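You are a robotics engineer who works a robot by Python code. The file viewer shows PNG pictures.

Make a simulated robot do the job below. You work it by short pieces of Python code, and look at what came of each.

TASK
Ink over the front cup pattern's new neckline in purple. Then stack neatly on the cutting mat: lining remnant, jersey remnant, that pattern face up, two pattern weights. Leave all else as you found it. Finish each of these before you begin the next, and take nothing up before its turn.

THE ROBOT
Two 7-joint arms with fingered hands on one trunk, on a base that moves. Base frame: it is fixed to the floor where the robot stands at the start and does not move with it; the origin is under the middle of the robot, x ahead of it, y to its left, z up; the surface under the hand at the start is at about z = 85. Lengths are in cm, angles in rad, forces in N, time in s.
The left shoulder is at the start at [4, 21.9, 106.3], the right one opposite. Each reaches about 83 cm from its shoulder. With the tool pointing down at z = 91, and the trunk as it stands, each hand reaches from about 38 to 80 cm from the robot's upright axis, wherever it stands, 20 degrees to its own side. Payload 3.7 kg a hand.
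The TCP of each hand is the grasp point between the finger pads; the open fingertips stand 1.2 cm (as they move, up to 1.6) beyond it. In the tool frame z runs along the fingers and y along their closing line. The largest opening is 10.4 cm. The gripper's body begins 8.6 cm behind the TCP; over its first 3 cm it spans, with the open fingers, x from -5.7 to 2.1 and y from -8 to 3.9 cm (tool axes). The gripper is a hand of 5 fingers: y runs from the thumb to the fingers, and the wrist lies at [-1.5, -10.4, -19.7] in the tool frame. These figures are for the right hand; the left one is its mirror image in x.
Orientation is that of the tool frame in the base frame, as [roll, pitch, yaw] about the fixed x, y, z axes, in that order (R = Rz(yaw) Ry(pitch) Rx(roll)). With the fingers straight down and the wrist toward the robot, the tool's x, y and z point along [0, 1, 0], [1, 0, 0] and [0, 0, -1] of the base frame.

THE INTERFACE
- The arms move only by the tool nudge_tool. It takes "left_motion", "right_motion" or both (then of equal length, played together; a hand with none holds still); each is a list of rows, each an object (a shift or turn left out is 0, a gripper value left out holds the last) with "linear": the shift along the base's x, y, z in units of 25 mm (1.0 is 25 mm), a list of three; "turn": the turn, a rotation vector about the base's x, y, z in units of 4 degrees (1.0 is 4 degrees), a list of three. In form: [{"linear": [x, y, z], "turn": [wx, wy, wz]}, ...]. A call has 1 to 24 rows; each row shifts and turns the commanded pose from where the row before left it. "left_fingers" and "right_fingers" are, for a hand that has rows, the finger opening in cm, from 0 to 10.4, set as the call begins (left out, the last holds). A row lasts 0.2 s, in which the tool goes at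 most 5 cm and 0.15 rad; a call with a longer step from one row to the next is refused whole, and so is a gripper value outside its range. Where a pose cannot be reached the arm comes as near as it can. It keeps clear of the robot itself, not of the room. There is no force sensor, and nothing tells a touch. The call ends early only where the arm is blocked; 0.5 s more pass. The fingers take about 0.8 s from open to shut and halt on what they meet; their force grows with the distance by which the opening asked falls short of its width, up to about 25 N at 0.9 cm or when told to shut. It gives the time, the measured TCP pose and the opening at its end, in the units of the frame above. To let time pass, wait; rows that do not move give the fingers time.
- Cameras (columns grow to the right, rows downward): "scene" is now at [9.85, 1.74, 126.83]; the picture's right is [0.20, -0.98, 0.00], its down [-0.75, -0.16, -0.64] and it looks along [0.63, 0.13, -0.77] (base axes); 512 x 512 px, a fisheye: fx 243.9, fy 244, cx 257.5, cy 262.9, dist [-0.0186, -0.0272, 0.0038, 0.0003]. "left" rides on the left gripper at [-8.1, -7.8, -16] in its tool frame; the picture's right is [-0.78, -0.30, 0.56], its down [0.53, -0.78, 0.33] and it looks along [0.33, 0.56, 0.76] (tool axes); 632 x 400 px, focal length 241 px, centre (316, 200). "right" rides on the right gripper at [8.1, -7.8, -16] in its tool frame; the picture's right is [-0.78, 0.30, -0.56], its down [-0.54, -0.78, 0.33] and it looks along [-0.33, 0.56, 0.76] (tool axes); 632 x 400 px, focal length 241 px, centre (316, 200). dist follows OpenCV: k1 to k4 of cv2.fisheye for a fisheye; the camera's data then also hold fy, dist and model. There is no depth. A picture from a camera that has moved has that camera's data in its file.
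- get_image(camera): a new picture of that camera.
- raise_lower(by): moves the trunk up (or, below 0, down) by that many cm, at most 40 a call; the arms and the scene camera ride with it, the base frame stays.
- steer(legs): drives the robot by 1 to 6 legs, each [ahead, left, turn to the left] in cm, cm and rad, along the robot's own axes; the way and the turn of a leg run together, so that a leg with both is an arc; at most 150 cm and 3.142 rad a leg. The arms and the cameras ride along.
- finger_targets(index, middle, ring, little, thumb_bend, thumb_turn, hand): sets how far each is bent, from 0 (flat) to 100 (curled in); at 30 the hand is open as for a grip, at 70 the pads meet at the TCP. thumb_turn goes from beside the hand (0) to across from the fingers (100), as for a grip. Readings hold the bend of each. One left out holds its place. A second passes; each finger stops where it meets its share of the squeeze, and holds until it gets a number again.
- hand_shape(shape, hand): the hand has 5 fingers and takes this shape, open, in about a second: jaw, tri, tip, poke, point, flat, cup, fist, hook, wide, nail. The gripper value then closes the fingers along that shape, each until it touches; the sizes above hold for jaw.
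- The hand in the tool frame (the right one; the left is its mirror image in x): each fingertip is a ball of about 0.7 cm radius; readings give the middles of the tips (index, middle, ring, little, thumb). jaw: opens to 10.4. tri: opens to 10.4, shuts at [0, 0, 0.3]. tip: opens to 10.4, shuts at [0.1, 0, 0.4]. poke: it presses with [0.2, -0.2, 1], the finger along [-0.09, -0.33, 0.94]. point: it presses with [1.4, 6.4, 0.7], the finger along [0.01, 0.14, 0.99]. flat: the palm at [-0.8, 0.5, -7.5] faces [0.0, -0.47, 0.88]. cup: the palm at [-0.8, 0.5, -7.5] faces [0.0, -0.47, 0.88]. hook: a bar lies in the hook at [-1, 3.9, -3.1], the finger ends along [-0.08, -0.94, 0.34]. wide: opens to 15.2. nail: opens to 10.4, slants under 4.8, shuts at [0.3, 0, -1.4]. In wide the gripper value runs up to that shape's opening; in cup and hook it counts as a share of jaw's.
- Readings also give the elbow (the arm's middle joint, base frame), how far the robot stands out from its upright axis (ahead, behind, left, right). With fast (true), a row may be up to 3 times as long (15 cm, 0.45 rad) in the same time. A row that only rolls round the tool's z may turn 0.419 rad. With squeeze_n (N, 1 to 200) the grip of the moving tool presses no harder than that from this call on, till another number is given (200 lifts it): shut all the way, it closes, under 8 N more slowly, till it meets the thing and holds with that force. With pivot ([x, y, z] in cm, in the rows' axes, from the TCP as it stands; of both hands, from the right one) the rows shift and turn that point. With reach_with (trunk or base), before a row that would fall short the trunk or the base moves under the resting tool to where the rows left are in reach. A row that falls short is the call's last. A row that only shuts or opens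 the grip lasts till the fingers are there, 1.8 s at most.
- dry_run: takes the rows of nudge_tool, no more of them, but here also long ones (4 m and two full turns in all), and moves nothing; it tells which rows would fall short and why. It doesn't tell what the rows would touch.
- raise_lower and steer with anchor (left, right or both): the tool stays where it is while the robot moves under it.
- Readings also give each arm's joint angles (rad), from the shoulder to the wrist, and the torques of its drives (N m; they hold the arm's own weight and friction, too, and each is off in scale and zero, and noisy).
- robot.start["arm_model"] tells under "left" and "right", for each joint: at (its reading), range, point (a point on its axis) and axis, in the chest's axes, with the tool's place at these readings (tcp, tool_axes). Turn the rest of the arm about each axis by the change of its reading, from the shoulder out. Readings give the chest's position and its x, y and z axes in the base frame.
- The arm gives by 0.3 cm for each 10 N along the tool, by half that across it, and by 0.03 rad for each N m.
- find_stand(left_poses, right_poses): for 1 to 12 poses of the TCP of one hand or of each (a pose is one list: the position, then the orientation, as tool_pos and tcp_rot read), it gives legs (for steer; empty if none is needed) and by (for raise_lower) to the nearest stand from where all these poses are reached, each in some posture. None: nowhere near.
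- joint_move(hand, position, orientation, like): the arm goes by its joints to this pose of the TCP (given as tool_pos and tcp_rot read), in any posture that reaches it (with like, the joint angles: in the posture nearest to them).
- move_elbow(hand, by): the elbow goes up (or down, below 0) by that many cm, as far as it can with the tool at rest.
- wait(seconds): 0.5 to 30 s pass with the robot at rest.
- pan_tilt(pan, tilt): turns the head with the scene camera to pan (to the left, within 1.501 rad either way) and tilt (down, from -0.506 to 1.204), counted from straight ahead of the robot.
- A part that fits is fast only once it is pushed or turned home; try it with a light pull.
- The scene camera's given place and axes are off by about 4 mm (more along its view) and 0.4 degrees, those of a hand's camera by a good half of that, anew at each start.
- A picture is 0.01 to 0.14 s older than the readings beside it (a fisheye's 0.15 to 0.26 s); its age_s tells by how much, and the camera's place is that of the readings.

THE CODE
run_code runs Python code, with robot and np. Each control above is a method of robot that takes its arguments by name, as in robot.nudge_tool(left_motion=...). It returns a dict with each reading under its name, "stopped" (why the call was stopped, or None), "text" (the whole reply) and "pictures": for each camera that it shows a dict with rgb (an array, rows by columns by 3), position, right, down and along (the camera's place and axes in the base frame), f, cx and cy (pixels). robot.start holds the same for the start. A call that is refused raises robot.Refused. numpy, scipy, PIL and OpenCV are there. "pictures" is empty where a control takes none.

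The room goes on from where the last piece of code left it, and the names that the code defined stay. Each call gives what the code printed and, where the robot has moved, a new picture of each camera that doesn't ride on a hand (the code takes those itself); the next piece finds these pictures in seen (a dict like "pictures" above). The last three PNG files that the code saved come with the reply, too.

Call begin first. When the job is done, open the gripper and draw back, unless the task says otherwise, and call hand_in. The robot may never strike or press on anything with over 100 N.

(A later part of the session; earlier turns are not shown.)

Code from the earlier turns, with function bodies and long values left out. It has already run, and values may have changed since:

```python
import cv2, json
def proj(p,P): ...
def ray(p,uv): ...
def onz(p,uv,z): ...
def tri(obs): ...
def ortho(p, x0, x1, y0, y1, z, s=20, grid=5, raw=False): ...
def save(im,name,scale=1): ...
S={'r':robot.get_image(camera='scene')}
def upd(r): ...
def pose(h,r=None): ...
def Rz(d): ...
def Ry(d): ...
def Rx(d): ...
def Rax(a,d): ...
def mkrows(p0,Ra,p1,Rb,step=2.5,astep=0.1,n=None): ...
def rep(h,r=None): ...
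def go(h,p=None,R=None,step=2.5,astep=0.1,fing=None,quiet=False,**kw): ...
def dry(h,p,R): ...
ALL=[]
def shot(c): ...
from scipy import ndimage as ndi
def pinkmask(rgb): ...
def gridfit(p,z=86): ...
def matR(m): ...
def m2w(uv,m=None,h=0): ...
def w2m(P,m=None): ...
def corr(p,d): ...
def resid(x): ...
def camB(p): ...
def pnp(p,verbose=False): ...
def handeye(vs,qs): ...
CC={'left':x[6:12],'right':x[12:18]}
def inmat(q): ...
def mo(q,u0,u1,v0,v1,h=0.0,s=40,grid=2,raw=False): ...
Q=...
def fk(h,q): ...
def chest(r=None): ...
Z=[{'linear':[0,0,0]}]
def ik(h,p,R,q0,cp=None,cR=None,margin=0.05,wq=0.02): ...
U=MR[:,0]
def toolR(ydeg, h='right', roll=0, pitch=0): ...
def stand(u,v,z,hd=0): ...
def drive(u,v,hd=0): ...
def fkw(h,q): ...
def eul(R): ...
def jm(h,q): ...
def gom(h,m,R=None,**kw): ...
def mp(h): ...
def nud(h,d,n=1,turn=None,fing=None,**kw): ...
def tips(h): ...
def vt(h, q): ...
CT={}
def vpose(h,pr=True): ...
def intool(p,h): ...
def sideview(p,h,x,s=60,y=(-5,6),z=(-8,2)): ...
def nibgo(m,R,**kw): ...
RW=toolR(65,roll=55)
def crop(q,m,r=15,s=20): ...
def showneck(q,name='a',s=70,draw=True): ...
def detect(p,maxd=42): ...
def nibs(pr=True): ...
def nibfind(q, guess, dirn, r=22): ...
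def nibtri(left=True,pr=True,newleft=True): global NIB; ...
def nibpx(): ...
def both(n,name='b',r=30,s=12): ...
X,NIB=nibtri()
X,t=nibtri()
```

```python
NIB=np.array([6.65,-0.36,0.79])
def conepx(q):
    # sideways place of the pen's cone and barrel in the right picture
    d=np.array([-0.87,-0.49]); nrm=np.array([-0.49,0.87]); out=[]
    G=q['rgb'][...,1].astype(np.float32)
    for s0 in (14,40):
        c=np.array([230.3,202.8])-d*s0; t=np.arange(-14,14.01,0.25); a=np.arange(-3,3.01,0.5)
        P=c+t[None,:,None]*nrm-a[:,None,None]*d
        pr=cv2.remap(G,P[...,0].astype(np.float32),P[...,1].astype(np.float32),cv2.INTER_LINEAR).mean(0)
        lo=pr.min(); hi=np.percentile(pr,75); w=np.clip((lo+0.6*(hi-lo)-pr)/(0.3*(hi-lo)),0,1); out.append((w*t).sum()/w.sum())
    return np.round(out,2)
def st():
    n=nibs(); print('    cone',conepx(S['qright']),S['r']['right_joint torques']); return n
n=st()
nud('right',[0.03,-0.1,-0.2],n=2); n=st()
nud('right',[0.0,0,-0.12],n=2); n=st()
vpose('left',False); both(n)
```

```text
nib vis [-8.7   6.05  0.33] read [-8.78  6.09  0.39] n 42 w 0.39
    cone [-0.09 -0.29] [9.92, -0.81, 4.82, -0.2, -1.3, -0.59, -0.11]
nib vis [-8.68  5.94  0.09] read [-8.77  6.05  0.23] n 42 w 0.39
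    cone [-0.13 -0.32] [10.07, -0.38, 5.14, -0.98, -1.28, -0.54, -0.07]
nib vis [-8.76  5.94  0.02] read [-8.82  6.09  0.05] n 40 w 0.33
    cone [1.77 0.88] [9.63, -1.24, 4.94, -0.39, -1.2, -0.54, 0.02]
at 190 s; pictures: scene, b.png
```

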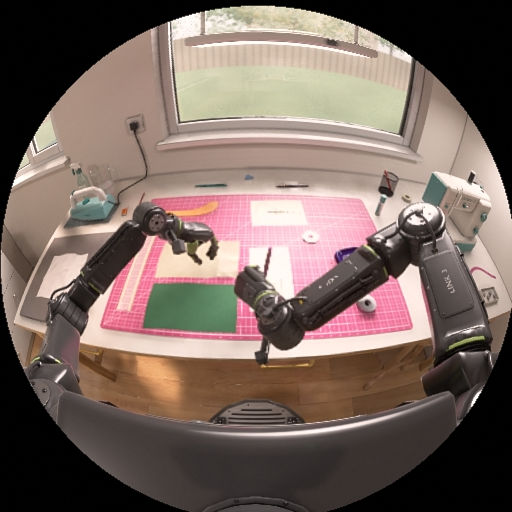

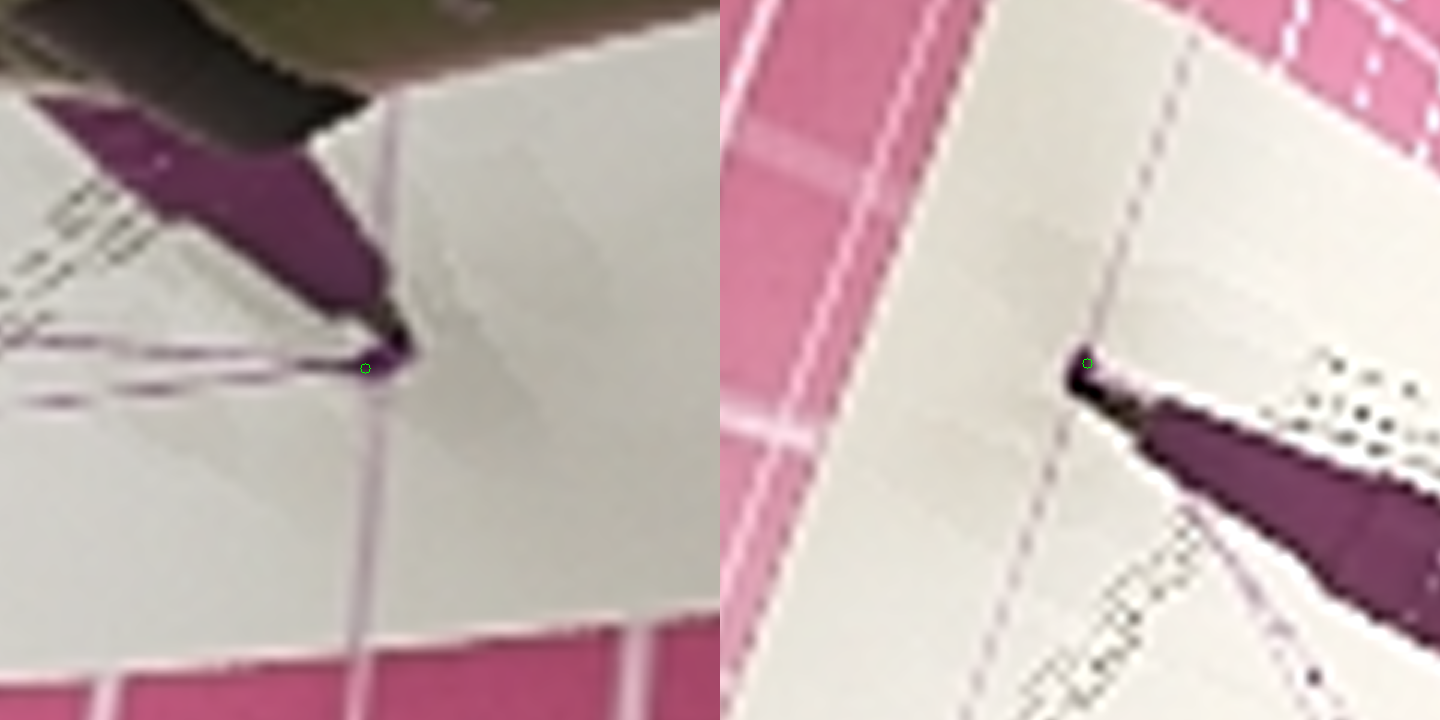

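```python
nud('right',[0.05,0.05,-0.1],n=1); n=st()
nud('right',[1.2,-0.33,0],n=4); n=st()
X,t=nibtri(); both(n)
save(np.hstack([mo(S['qleft'],-11.5,-4,2,9,0.03,s=100),mo(Q['c1'],-11.5,-4,2,9,0.03,s=100)]),'a')
```

```text
nib vis [-8.66  6.05 -0.08] read [-8.57  5.99 -0.05] n 39 w 0.3
    cone [2.83 1.51] [9.38, -0.83, 4.79, 0.12, -0.88, -0.24, 0.03]
nib vis [-7.42  5.66 -0.09] read [-7.45  5.75 -0.09] n 42 w 0.0
    cone [11.85  0.97] [10.93, -0.82, 5.58, -0.67, -1.24, -0.61, -0.04]
nib [-7.82  4.85  0.5 ] tool [ 6.18 -1.27  0.43] e 0.1 px [231.3 215.3] w 0.0 [[0.91, 0.44, 0.38], [-0.95, 0.51, 0.29], [-0.03, -0.59, 0.3]]
at 192 s; pictures: scene, b.png, a.png
```

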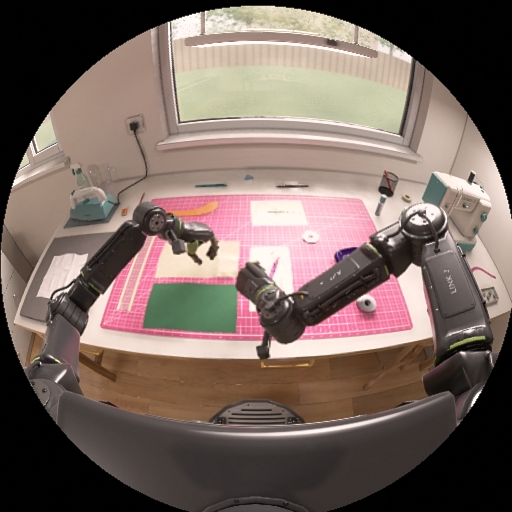

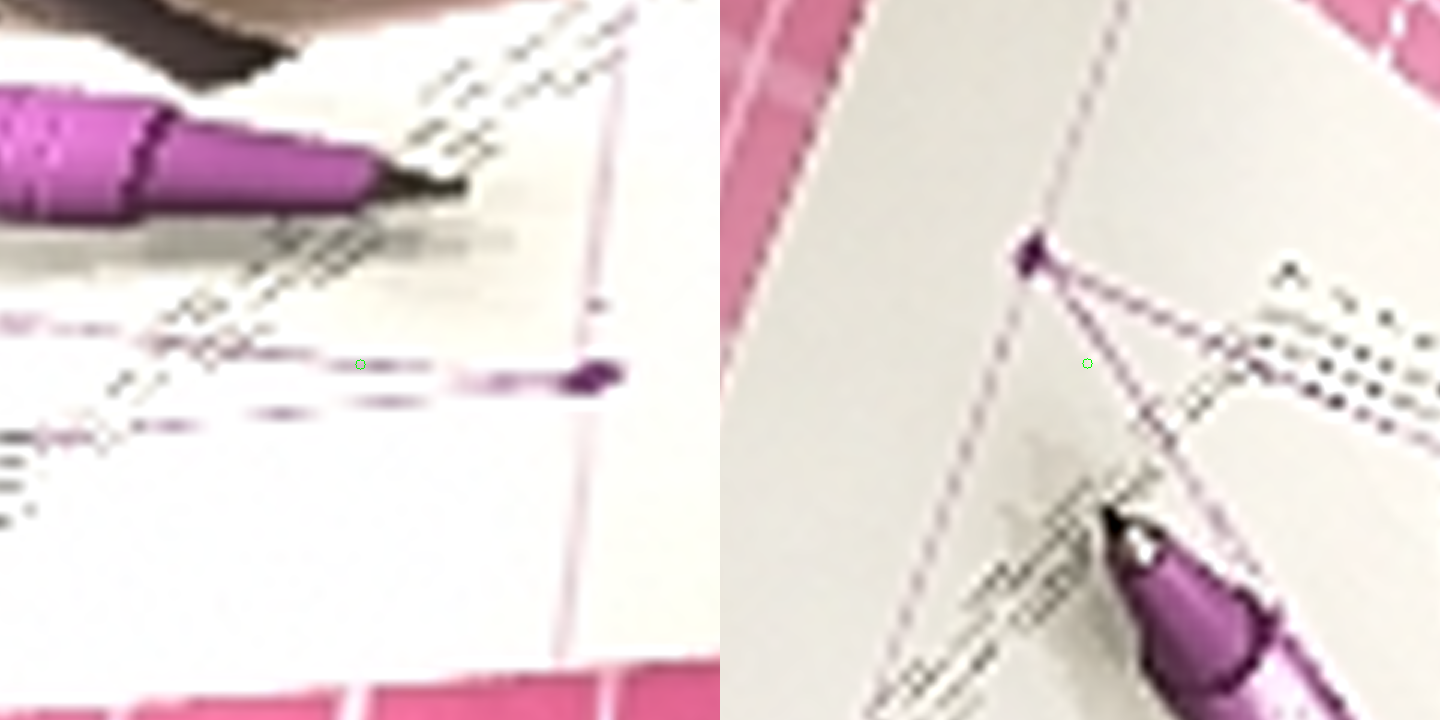

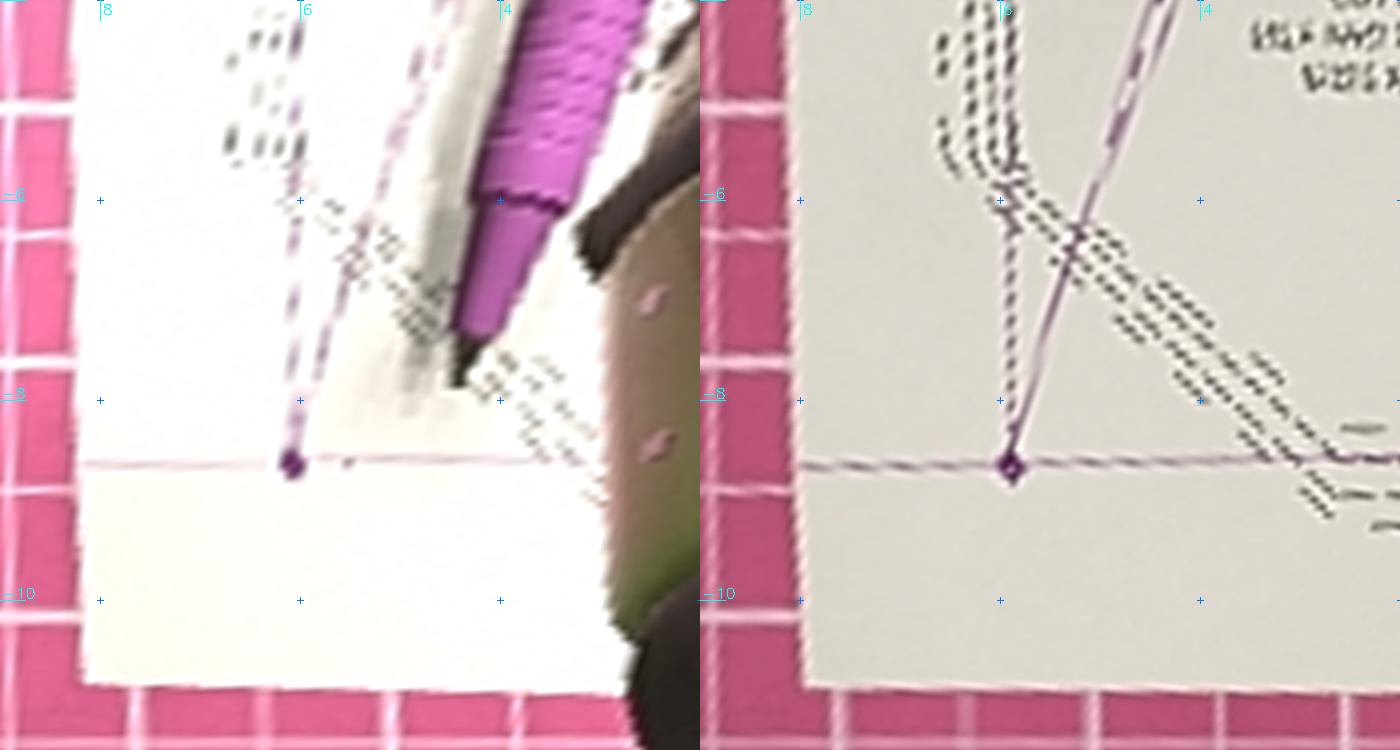

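```python
nud('right',[0,0,10],n=5)
gom('right',[0,-6,14],toolR(60),fing=3)
vpose('right'); q=S['qright']; PEN1=q
save(q['rgb'],'a',2.5)
vpose('left')
save(np.hstack([mo(q,-12,14,-6,10,0.55,s=45),mo(S['qleft'],-12,14,-6,10,0.55,s=45)]),'b')
```

```text
right [54.46, 9.82, 99.58] [3.141, -0.004, 2.413] w 3.04 q [1.826, 0.777, -1.963, 1.716, 1.874, -0.7, -0.243] elb [24.84, -15.43, 126.12] stop None
  err [-0.03  0.22  0.15] 0.24
vis [-0.197 -5.815 14.148] n 255 read [-0.08 -5.79 14.15] rot [ 0.02 -0.17 -0.05]
vis [ 3.08  20.753  4.999] n 83 read [ 3.02 20.97  5.11] rot [ 0.02  0.04 -0.02]
at 197 s; pictures: scene, a.png, b.png
```

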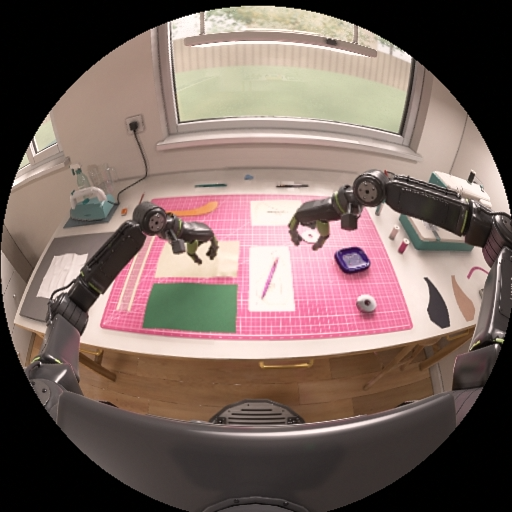

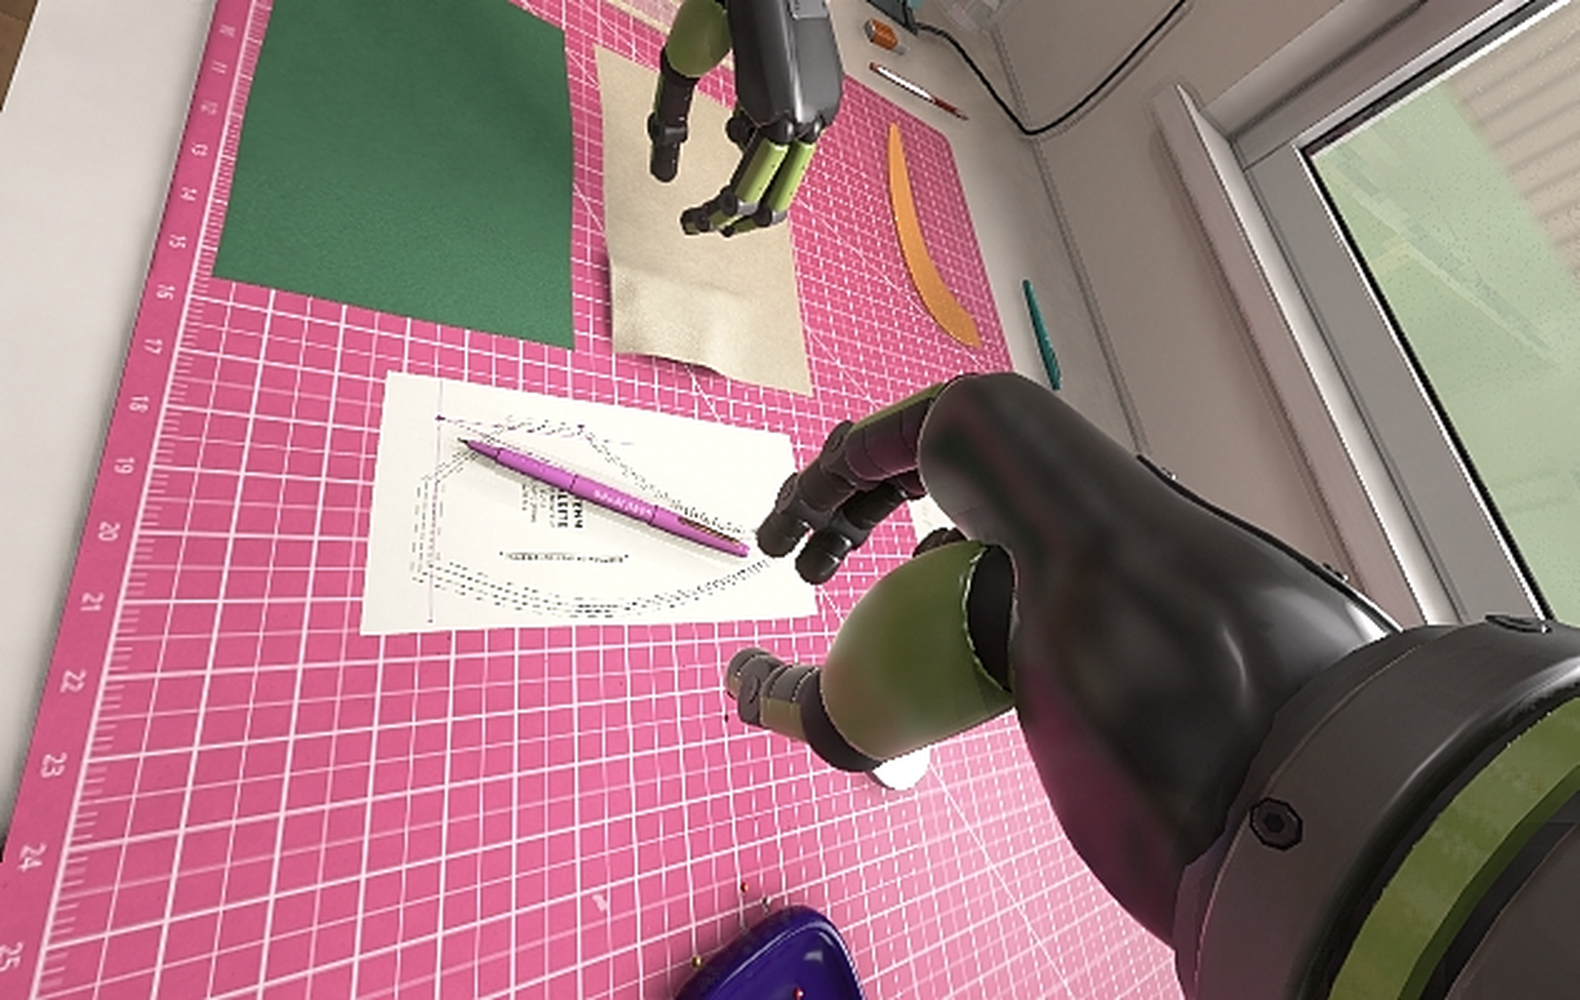

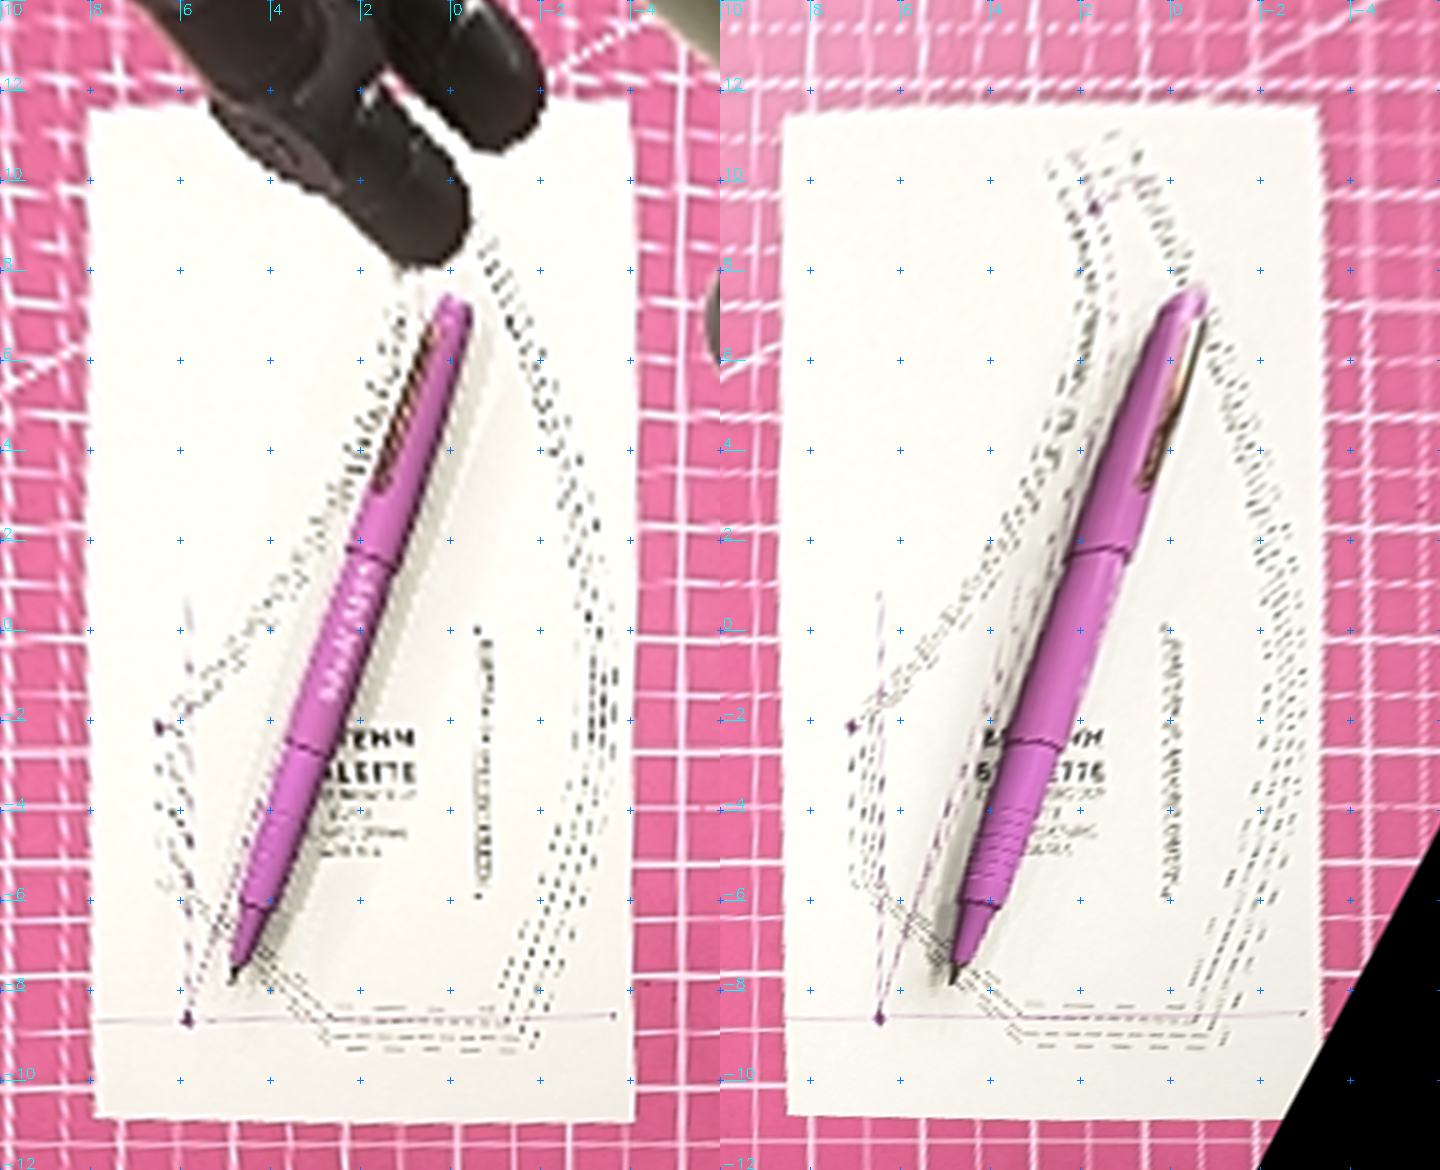

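```python
gom('left',[5,28,14],toolR(-60,'left'),fing=0.5)
T=np.array([-4,-3,22.])
Rr_=toolR(0,roll=-35); Rl_=toolR(-75,'left')
go('right',m2w(T)-Rr_@[0,0,-4],Rr_)
camp=m2w(T)+Rr_[:,0]*18
go('left',camp-Rl_@CT['left'][0],Rl_)
def sidepic(x=1.0,s=36,y=(-7,9),z=(-12,3),h='right',cam='left'):
    p=corr(shot(cam),CC[cam]); pw,R=pose(h); Y=np.arange(y[0],y[1],1/s); Zz=np.arange(z[0],z[1],1/s); YY,ZZ=np.meshgrid(Y,Zz)
    uv=proj(p,np.stack([np.full_like(YY,x),YY,ZZ],-1)@R.T+pw).astype(np.float32)
    im=cv2.remap(p['rgb'],uv[...,0],uv[...,1],cv2.INTER_CUBIC)
    im=(255*(im/255.)**0.65).astype(np.uint8)
    for a in range(y[0]+y[0]%2,y[1],2):
        for b in range(z[0]+z[0]%2,z[1],2):
            cv2.drawMarker(im,(int((a-y[0])*s),int((b-z[0])*s)),(0,255,255) if (a or b) else (255,255,0),cv2.MARKER_CROSS,6,1)
    return im
upd(robot.nudge_tool(right_motion=Z*3,right_fingers=1.05))
save(sidepic(s=70),'a'); save(ALL[-1]['rgb'],'b',2)
```

```text
left [66.42, 41.87, 99.42] [3.139, -0.002, 0.318] w 0.47 q [1.063, 0.723, -0.759, 1.41, 1.454, -1.379, -0.576] elb [40.96, 67.56, 110.24] stop None
  err [ 0.07  0.02 -0.02] 0.19
right [51.68, 15.83, 104.13] [3.14, -0.606, 1.359] w 3.04 q [1.859, 0.892, -1.953, 2.155, 0.934, -0.705, 1.833] elb [21.72, -17.19, 126.18] stop None
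  err [ 0.02  0.23 -0.03] 0.46
left [62.61, 20.48, 101.85] [3.142, 0.004, 0.054] w 0.47 q [1.25, 0.241, -0.92, 1.19, 1.374, -1.389, -0.539] elb [45.38, 52.26, 112.11] stop None
  err [-0.08  0.03  0.01] 0.24
at 206 s; pictures: scene, a.png, b.png
```

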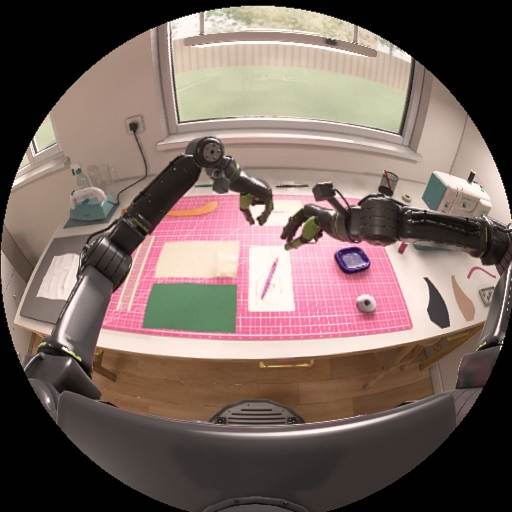

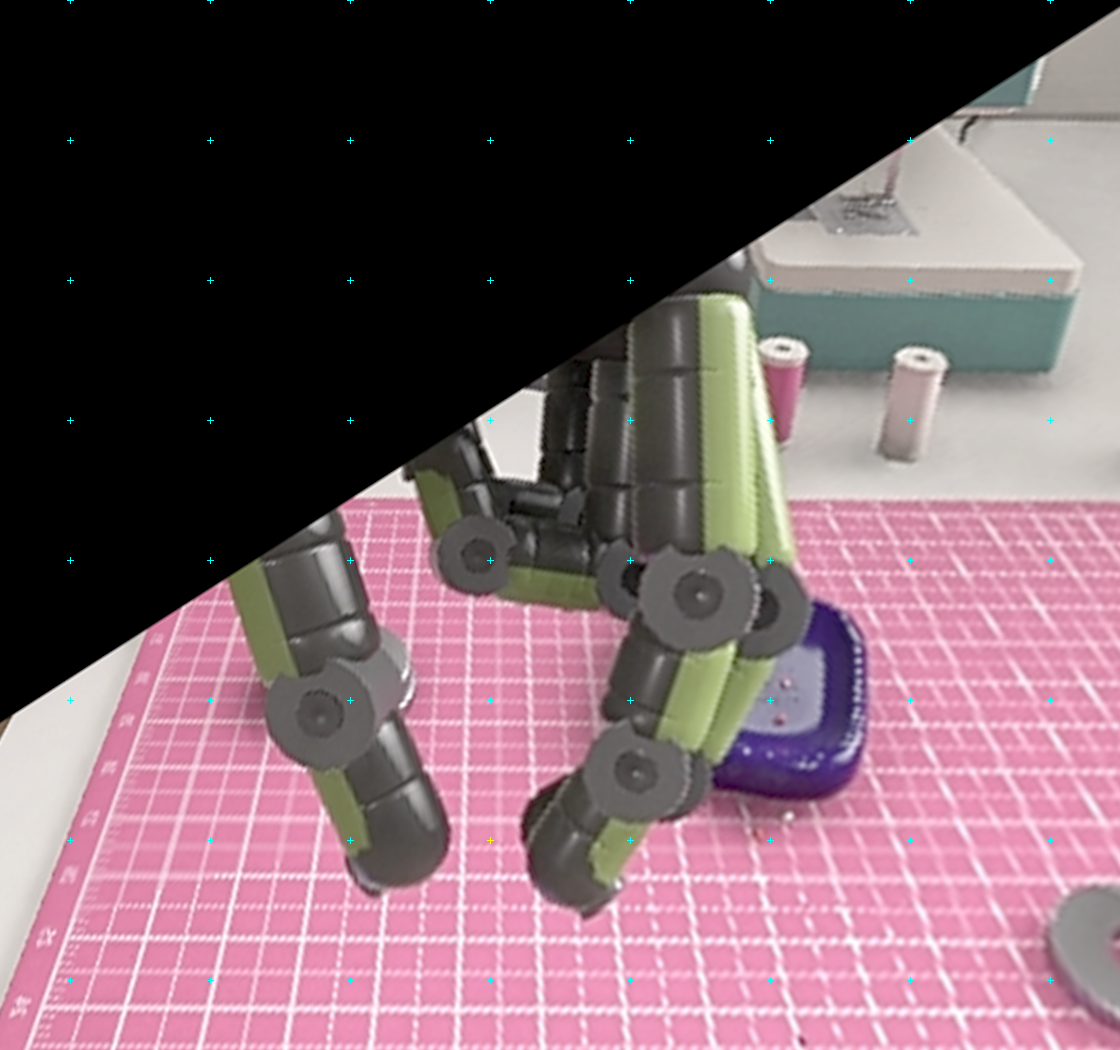

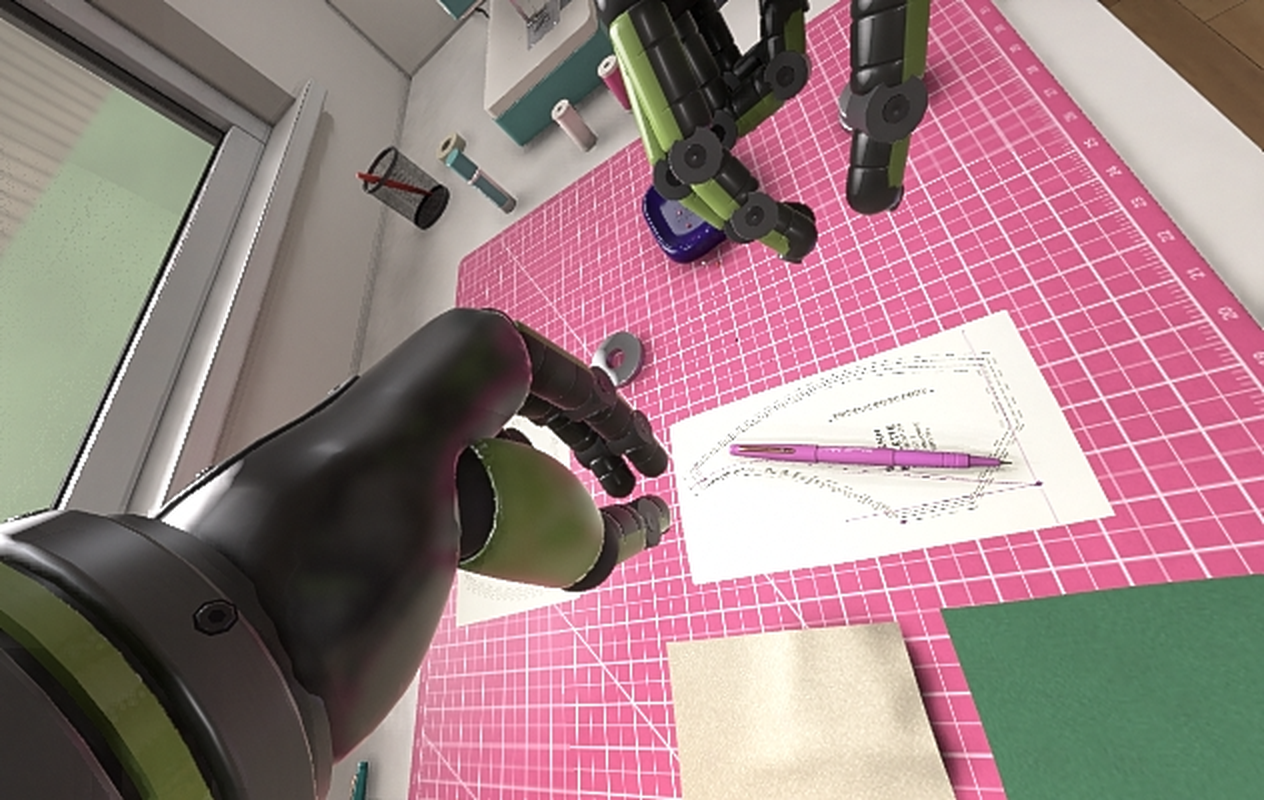

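```python
Rl2=Rax(U,-16)@Rl_
print((Rl2@CT['left'][1][:,2]),(Rl_@CT['left'][1][:,2]))
if (Rl2@CT['left'][1][:,2])[2]<(Rl_@CT['left'][1][:,2])[2]: Rl2=Rax(U,16)@Rl_
camp=m2w(T+[2.5,0,0])+Rr_[:,0]*20
go('left',camp-Rl2@CT['left'][0],Rl2)
ims=[]
r=upd(robot.hand_shape(shape='hook',hand='right'))
for w in [10.4,6,3,1.5,0]:
    r=upd(robot.nudge_tool(right_motion=Z*6,right_fingers=w)); print(w,r['right_grip_width'],r['right_bend'],r['right_fingertips'])
    ims.append(sidepic(x=0.5))
r=upd(robot.hand_shape(shape='fist',hand='right')); print(r['right_grip_width'],r['right_bend'],r['right_fingertips']); ims.append(sidepic(x=0.5))
save(np.vstack([np.hstack(ims[:3]),np.hstack(ims[3:])]),'a')
```

```text
[ 0.32528699 -0.72425963 -0.60797727] [ 0.36476148 -0.53586239 -0.76144636]
left [64.62, 17.38, 104.98] [2.872, 0.068, 0.043] w 0.47 q [1.223, 0.192, -0.775, 1.054, 1.503, -1.285, -0.682] elb [45.38, 51.26, 111.26] stop None
  err [ 0.01 -0.07 -0.13] 0.25
10.4 3.99 [59.0, 53.0, 58.0, 68.0, 76.0, 13.0] [[0.79, 3.34, -1.67], [-1.1, 3.72, -1.02], [-2.88, 3.1, -1.62], [-4.7, 2.07, -3.14], [4.95, 4.87, -4.16]]
6 2.33 [79.0, 76.0, 77.0, 80.0, 76.0, 13.0] [[0.73, 1.35, -3.06], [-1.08, 1.44, -2.45], [-2.7, 1.11, -3.01], [-4.48, 0.56, -4.12], [4.83, 4.84, -4.16]]
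3 1.14 [87.0, 85.0, 85.0, 87.0, 74.0, 13.0] [[0.67, 0.66, -4.25], [-1.03, 0.77, -3.69], [-2.77, 0.4, -4.36], [-4.4, 0.1, -5.33], [5.0, 4.71, -4.24]]
1.5 0.79 [92.0, 91.0, 89.0, 87.0, 82.0, 13.0] [[0.66, 0.51, -4.75], [-0.97, 0.55, -4.64], [-2.69, 0.48, -4.86], [-4.4, 0.1, -5.33], [3.84, 5.28, -4.31]]
0 0.09 [98.0, 97.0, 96.0, 95.0, 81.0, 13.0] [[0.74, 0.0, -5.63], [-0.95, 0.1, -5.39], [-2.67, -0.12, -5.75], [-4.37, -0.21, -6.06], [3.88, 5.26, -4.34]]
0.02 [97.0, 97.0, 96.0, 95.0, 86.0, 65.0] [[0.69, -0.6, -5.37], [-0.96, -0.76, -5.16], [-2.44, -1.05, -5.57], [-3.8, -1.02, -6.01], [2.13, 1.85, -1.93]]
at 221 s; pictures: scene, a.png
```

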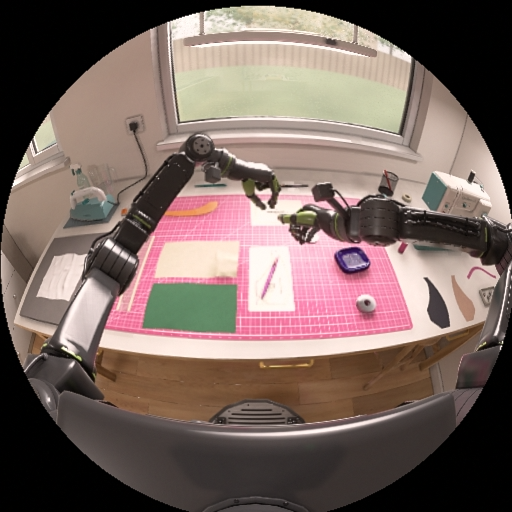

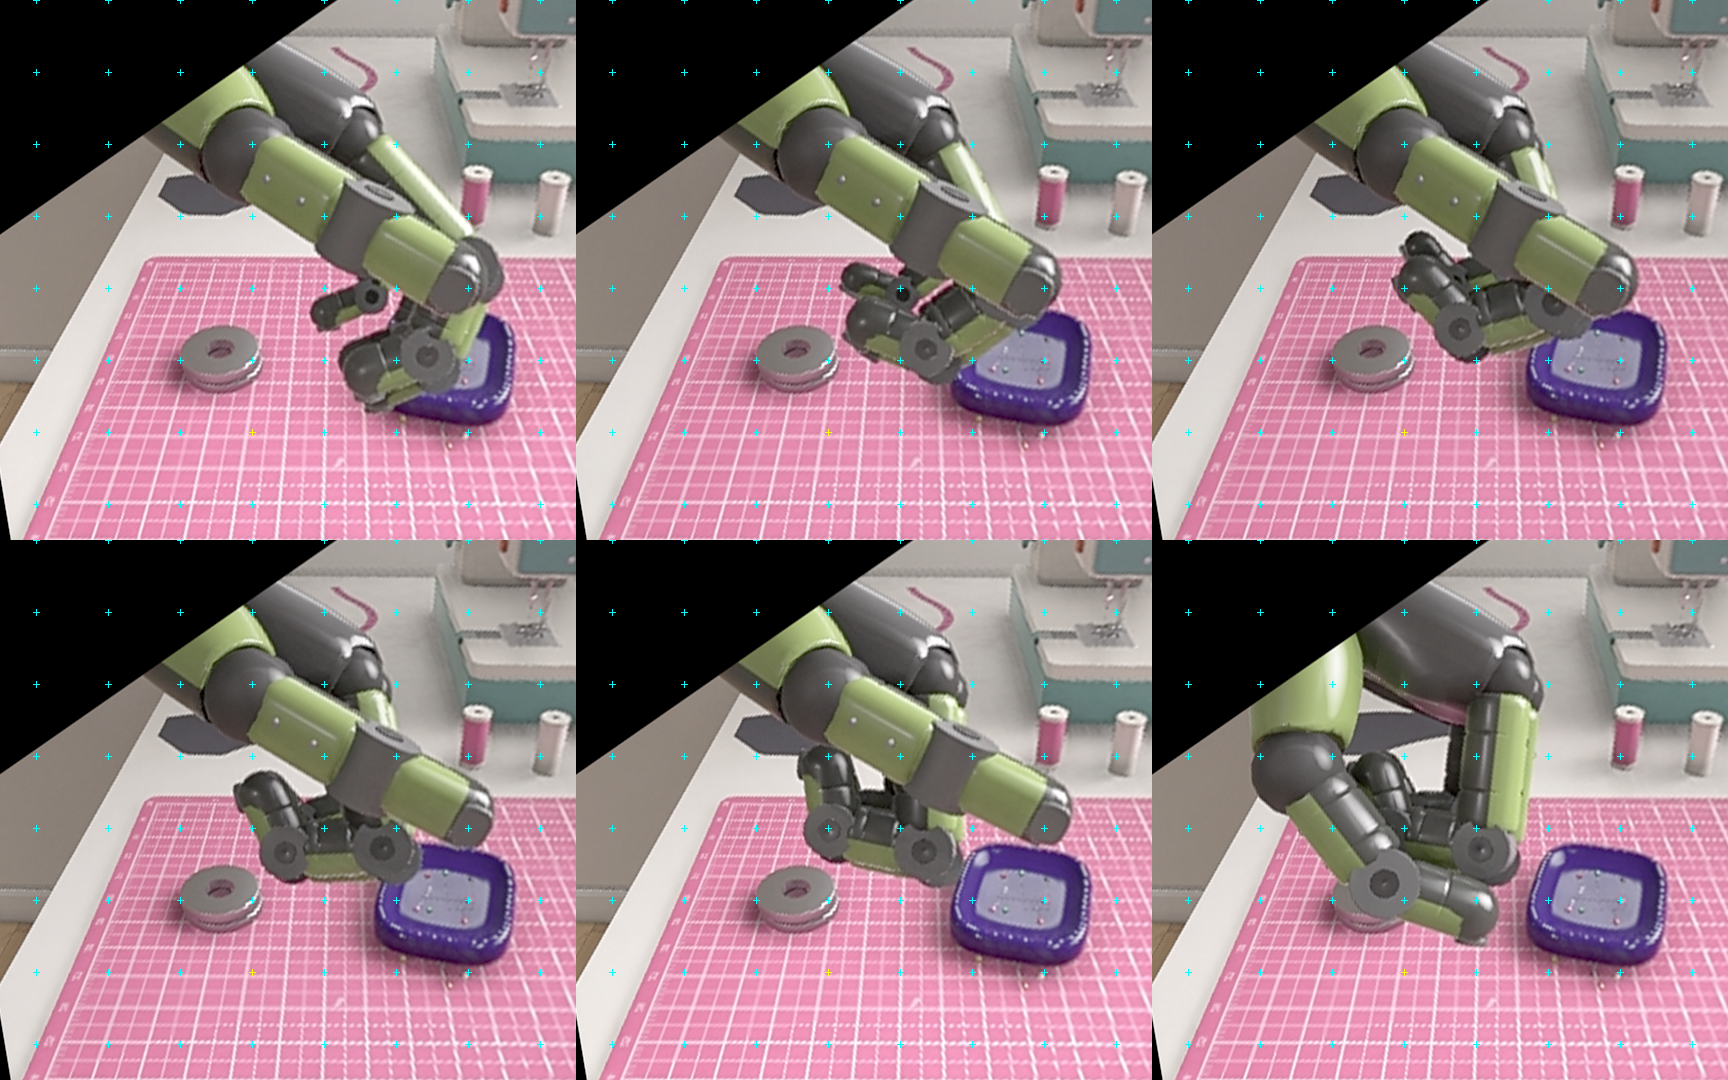

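```python
gom('left',[8,22,16],toolR(-75,'left'))
upd(robot.hand_shape(shape='tri',hand='right')); upd(robot.nudge_tool(right_motion=Z*3,right_fingers=3))
gom('right',[-2,-16,12],toolR(71.5,pitch=35))
tipm=np.array([-7.87,4.87]); rear=np.array([7.4,-0.25]); a_=(tipm-rear)/np.linalg.norm(tipm-rear); hd=np.degrees(np.arctan2(a_[1],a_[0])); print(hd)
G=tipm-a_*10.7; print(G)
RL=toolR(hd-270,'left')
gom('left',[G[0],G[1],6],RL,fing=2.3)
gom('left',[G[0],G[1],2.0],RL,step=1)
p,R=vpose('left'); save(S['qleft']['rgb'],'a',2.5)
save(mo(S['qleft'],-12,14,-6,10,0.55,s=45),'b')
```

```text
left [68.04, 35.52, 101.41] [3.139, -0.002, 0.061] w 0.47 q [1.213, 0.492, -0.799, 1.124, 1.491, -1.496, -0.834] elb [44.44, 60.51, 112.2] stop None
  err [-0.02  0.15 -0.03] 0.37
right [50.66, 0.02, 97.26] [2.531, -0.001, 2.614] w 3.07 q [1.756, 1.093, -2.278, 1.543, 0.188, 0.805, 1.121] elb [16.46, -20.23, 122.25] stop None
  err [ 0.17 -0.2  -0.17] 0.11
161.46380211388202
[2.27491612 1.46843022]
left [58.36, 16.27, 91.41] [-3.14, 0.007, -0.533] w 2.19 q [1.168, 0.0, -0.941, 0.799, 1.463, -1.494, -1.265] elb [44.2, 45.26, 109.55] stop None
  err [ 0.11 -0.17 -0.03] 0.45
left [58.19, 16.75, 87.56] [3.138, -0.001, -0.532] w 2.19 q [1.105, 0.005, -0.944, 0.777, 1.44, -1.44, -1.328] elb [43.19, 45.33, 107.39] stop None
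  err [-0.06  0.31  0.12] 0.25
vis [2.025 1.525 2.097] n 148 read [2.15 1.75 2.12] rot [ 0.01 -0.09 -0.03]
at 234 s; pictures: scene, a.png, b.png
```

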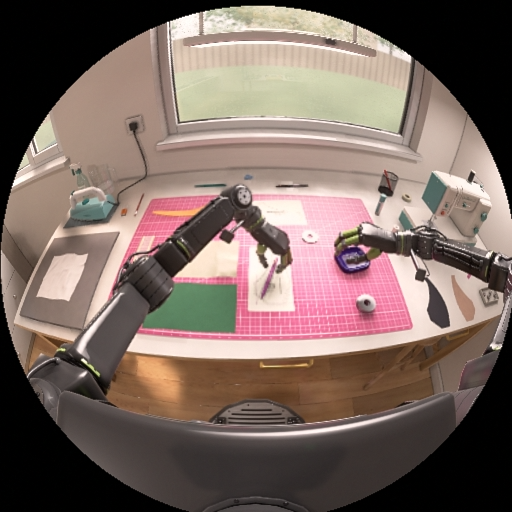

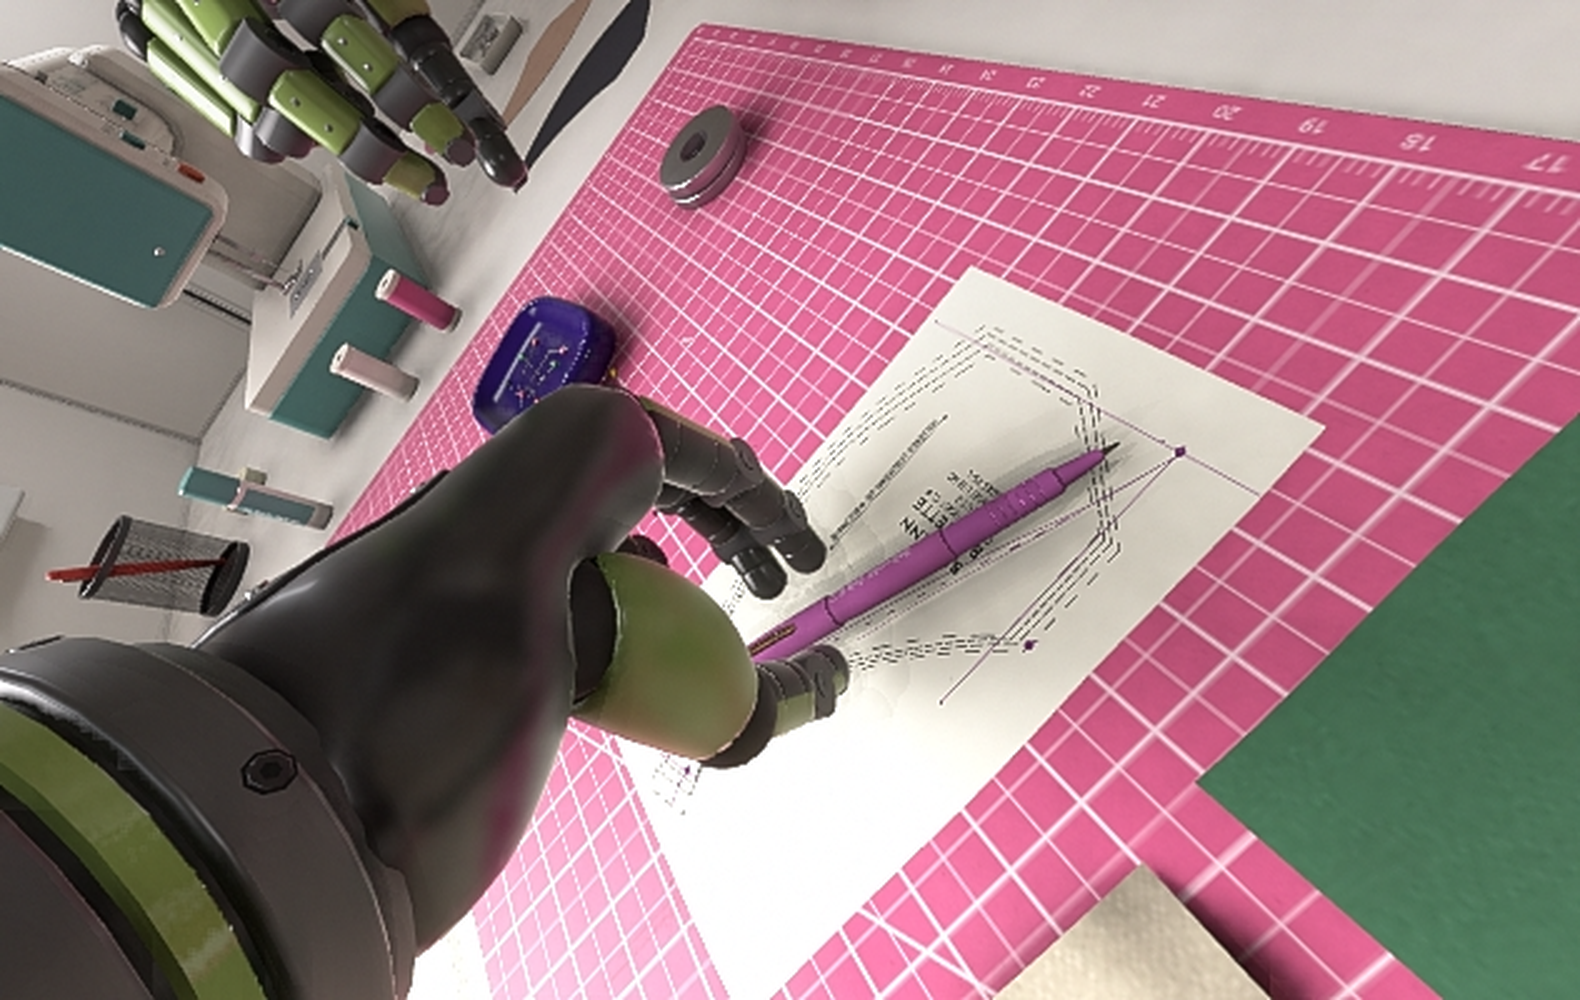

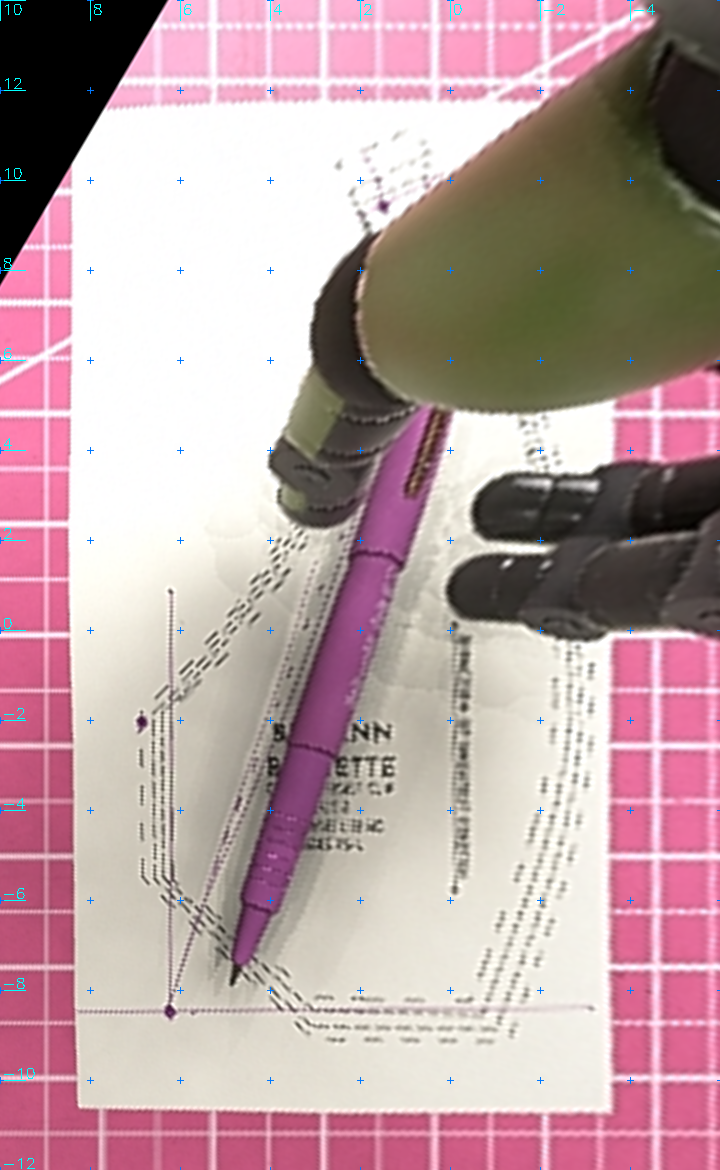

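```python
def vgo(h,m,tol=0.08,it=3,pr=False):
    for i in range(it):
        p,R=vpose(h,pr); d=np.array(m)-p
        if np.linalg.norm(d)<tol: break
        nud(h,d*(1 if i==0 else 0.8),n=max(1,int(np.ceil(np.linalg.norm(d)/0.5))))
    return vpose(h)
p,R=vgo('left',[G[0]+0.1,G[1]-0.03,1.35],it=2)
last=p[2]
for i in range(5):
    r=nud('left',[0,0,-0.1]); p,R=vpose('left'); print(r['left_joint torques'][:4])
    if p[2]<1.17 and last-p[2]<0.03: break
    last=p[2]
print(np.round(tips('left'),2))
```

```text
vis [2.366 1.368 1.351] n 160 read [2.55 1.6  1.37] rot [-0.05 -0.13 -0.01]
vis [2.366 1.394 1.198] n 149 read [2.51 1.53 1.25] rot [-0.   -0.16  0.  ]
[14.45, -3.18, 4.12, 5.07]
vis [2.439 1.39  1.09 ] n 154 read [2.61 1.7  1.15] rot [-0.03 -0.17 -0.1 ]
[13.88, -2.83, 3.97, 4.79]
vis [2.408 1.295 1.089] n 161 read [2.45 1.49 1.08] rot [-0.   -0.08  0.01]
[13.31, -3.18, 3.68, 5.46]
[[ 0.95 -0.08  0.67]
 [ 2.71 -0.48  0.71]
 [ 5.02  1.38  6.62]
 [ 6.12  1.13  7.16]
 [ 3.05  3.33  0.86]]
at 237 s; pictures: scene
```

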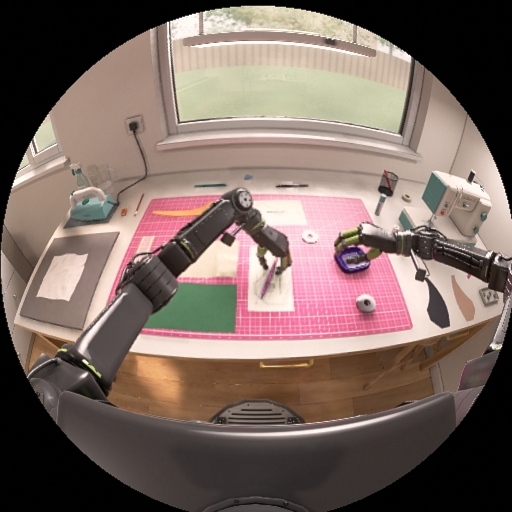

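```python
nud('left',[0,0.05,0.12]); vpose('left')
r=nud('left',[0,0,0],n=1,fing=0,squeeze_n=5); r=nud('left',[0,0,0],n=3)
print(r['left_grip_width'],r['left_fingertips']); p,R=vpose('left'); a1=S['qleft']
r=nud('left',[0,0,1.5],n=3)
print(r['left_grip_width'],r['left_fingertips']); vpose('left'); a2=S['qleft']
save(np.vstack([a1['rgb'][140:310,240:560],a2['rgb'][140:310,240:560]]),'a',4)
```

```text
vis [2.343 1.351 1.167] n 161 read [2.57 1.55 1.2 ] rot [ 0.   -0.12 -0.04]
0.26 [[-0.91, 0.77, 0.52], [0.89, 0.97, 0.43], [2.48, -0.79, -6.18], [3.61, -0.84, -6.8], [-0.05, -1.26, 0.3]]
vis [2.351 1.363 1.207] n 146 read [2.58 1.55 1.25] rot [ 0.   -0.06 -0.  ]
0.23 [[-0.91, 0.77, 0.52], [0.89, 0.97, 0.43], [2.55, -0.55, -6.41], [3.7, -0.64, -7.0], [-0.05, -1.26, 0.3]]
vis [2.394 1.355 2.581] n 153 read [2.47 1.59 2.57] rot [ 0.02 -0.09 -0.02]
at 240 s; pictures: scene, a.png
```

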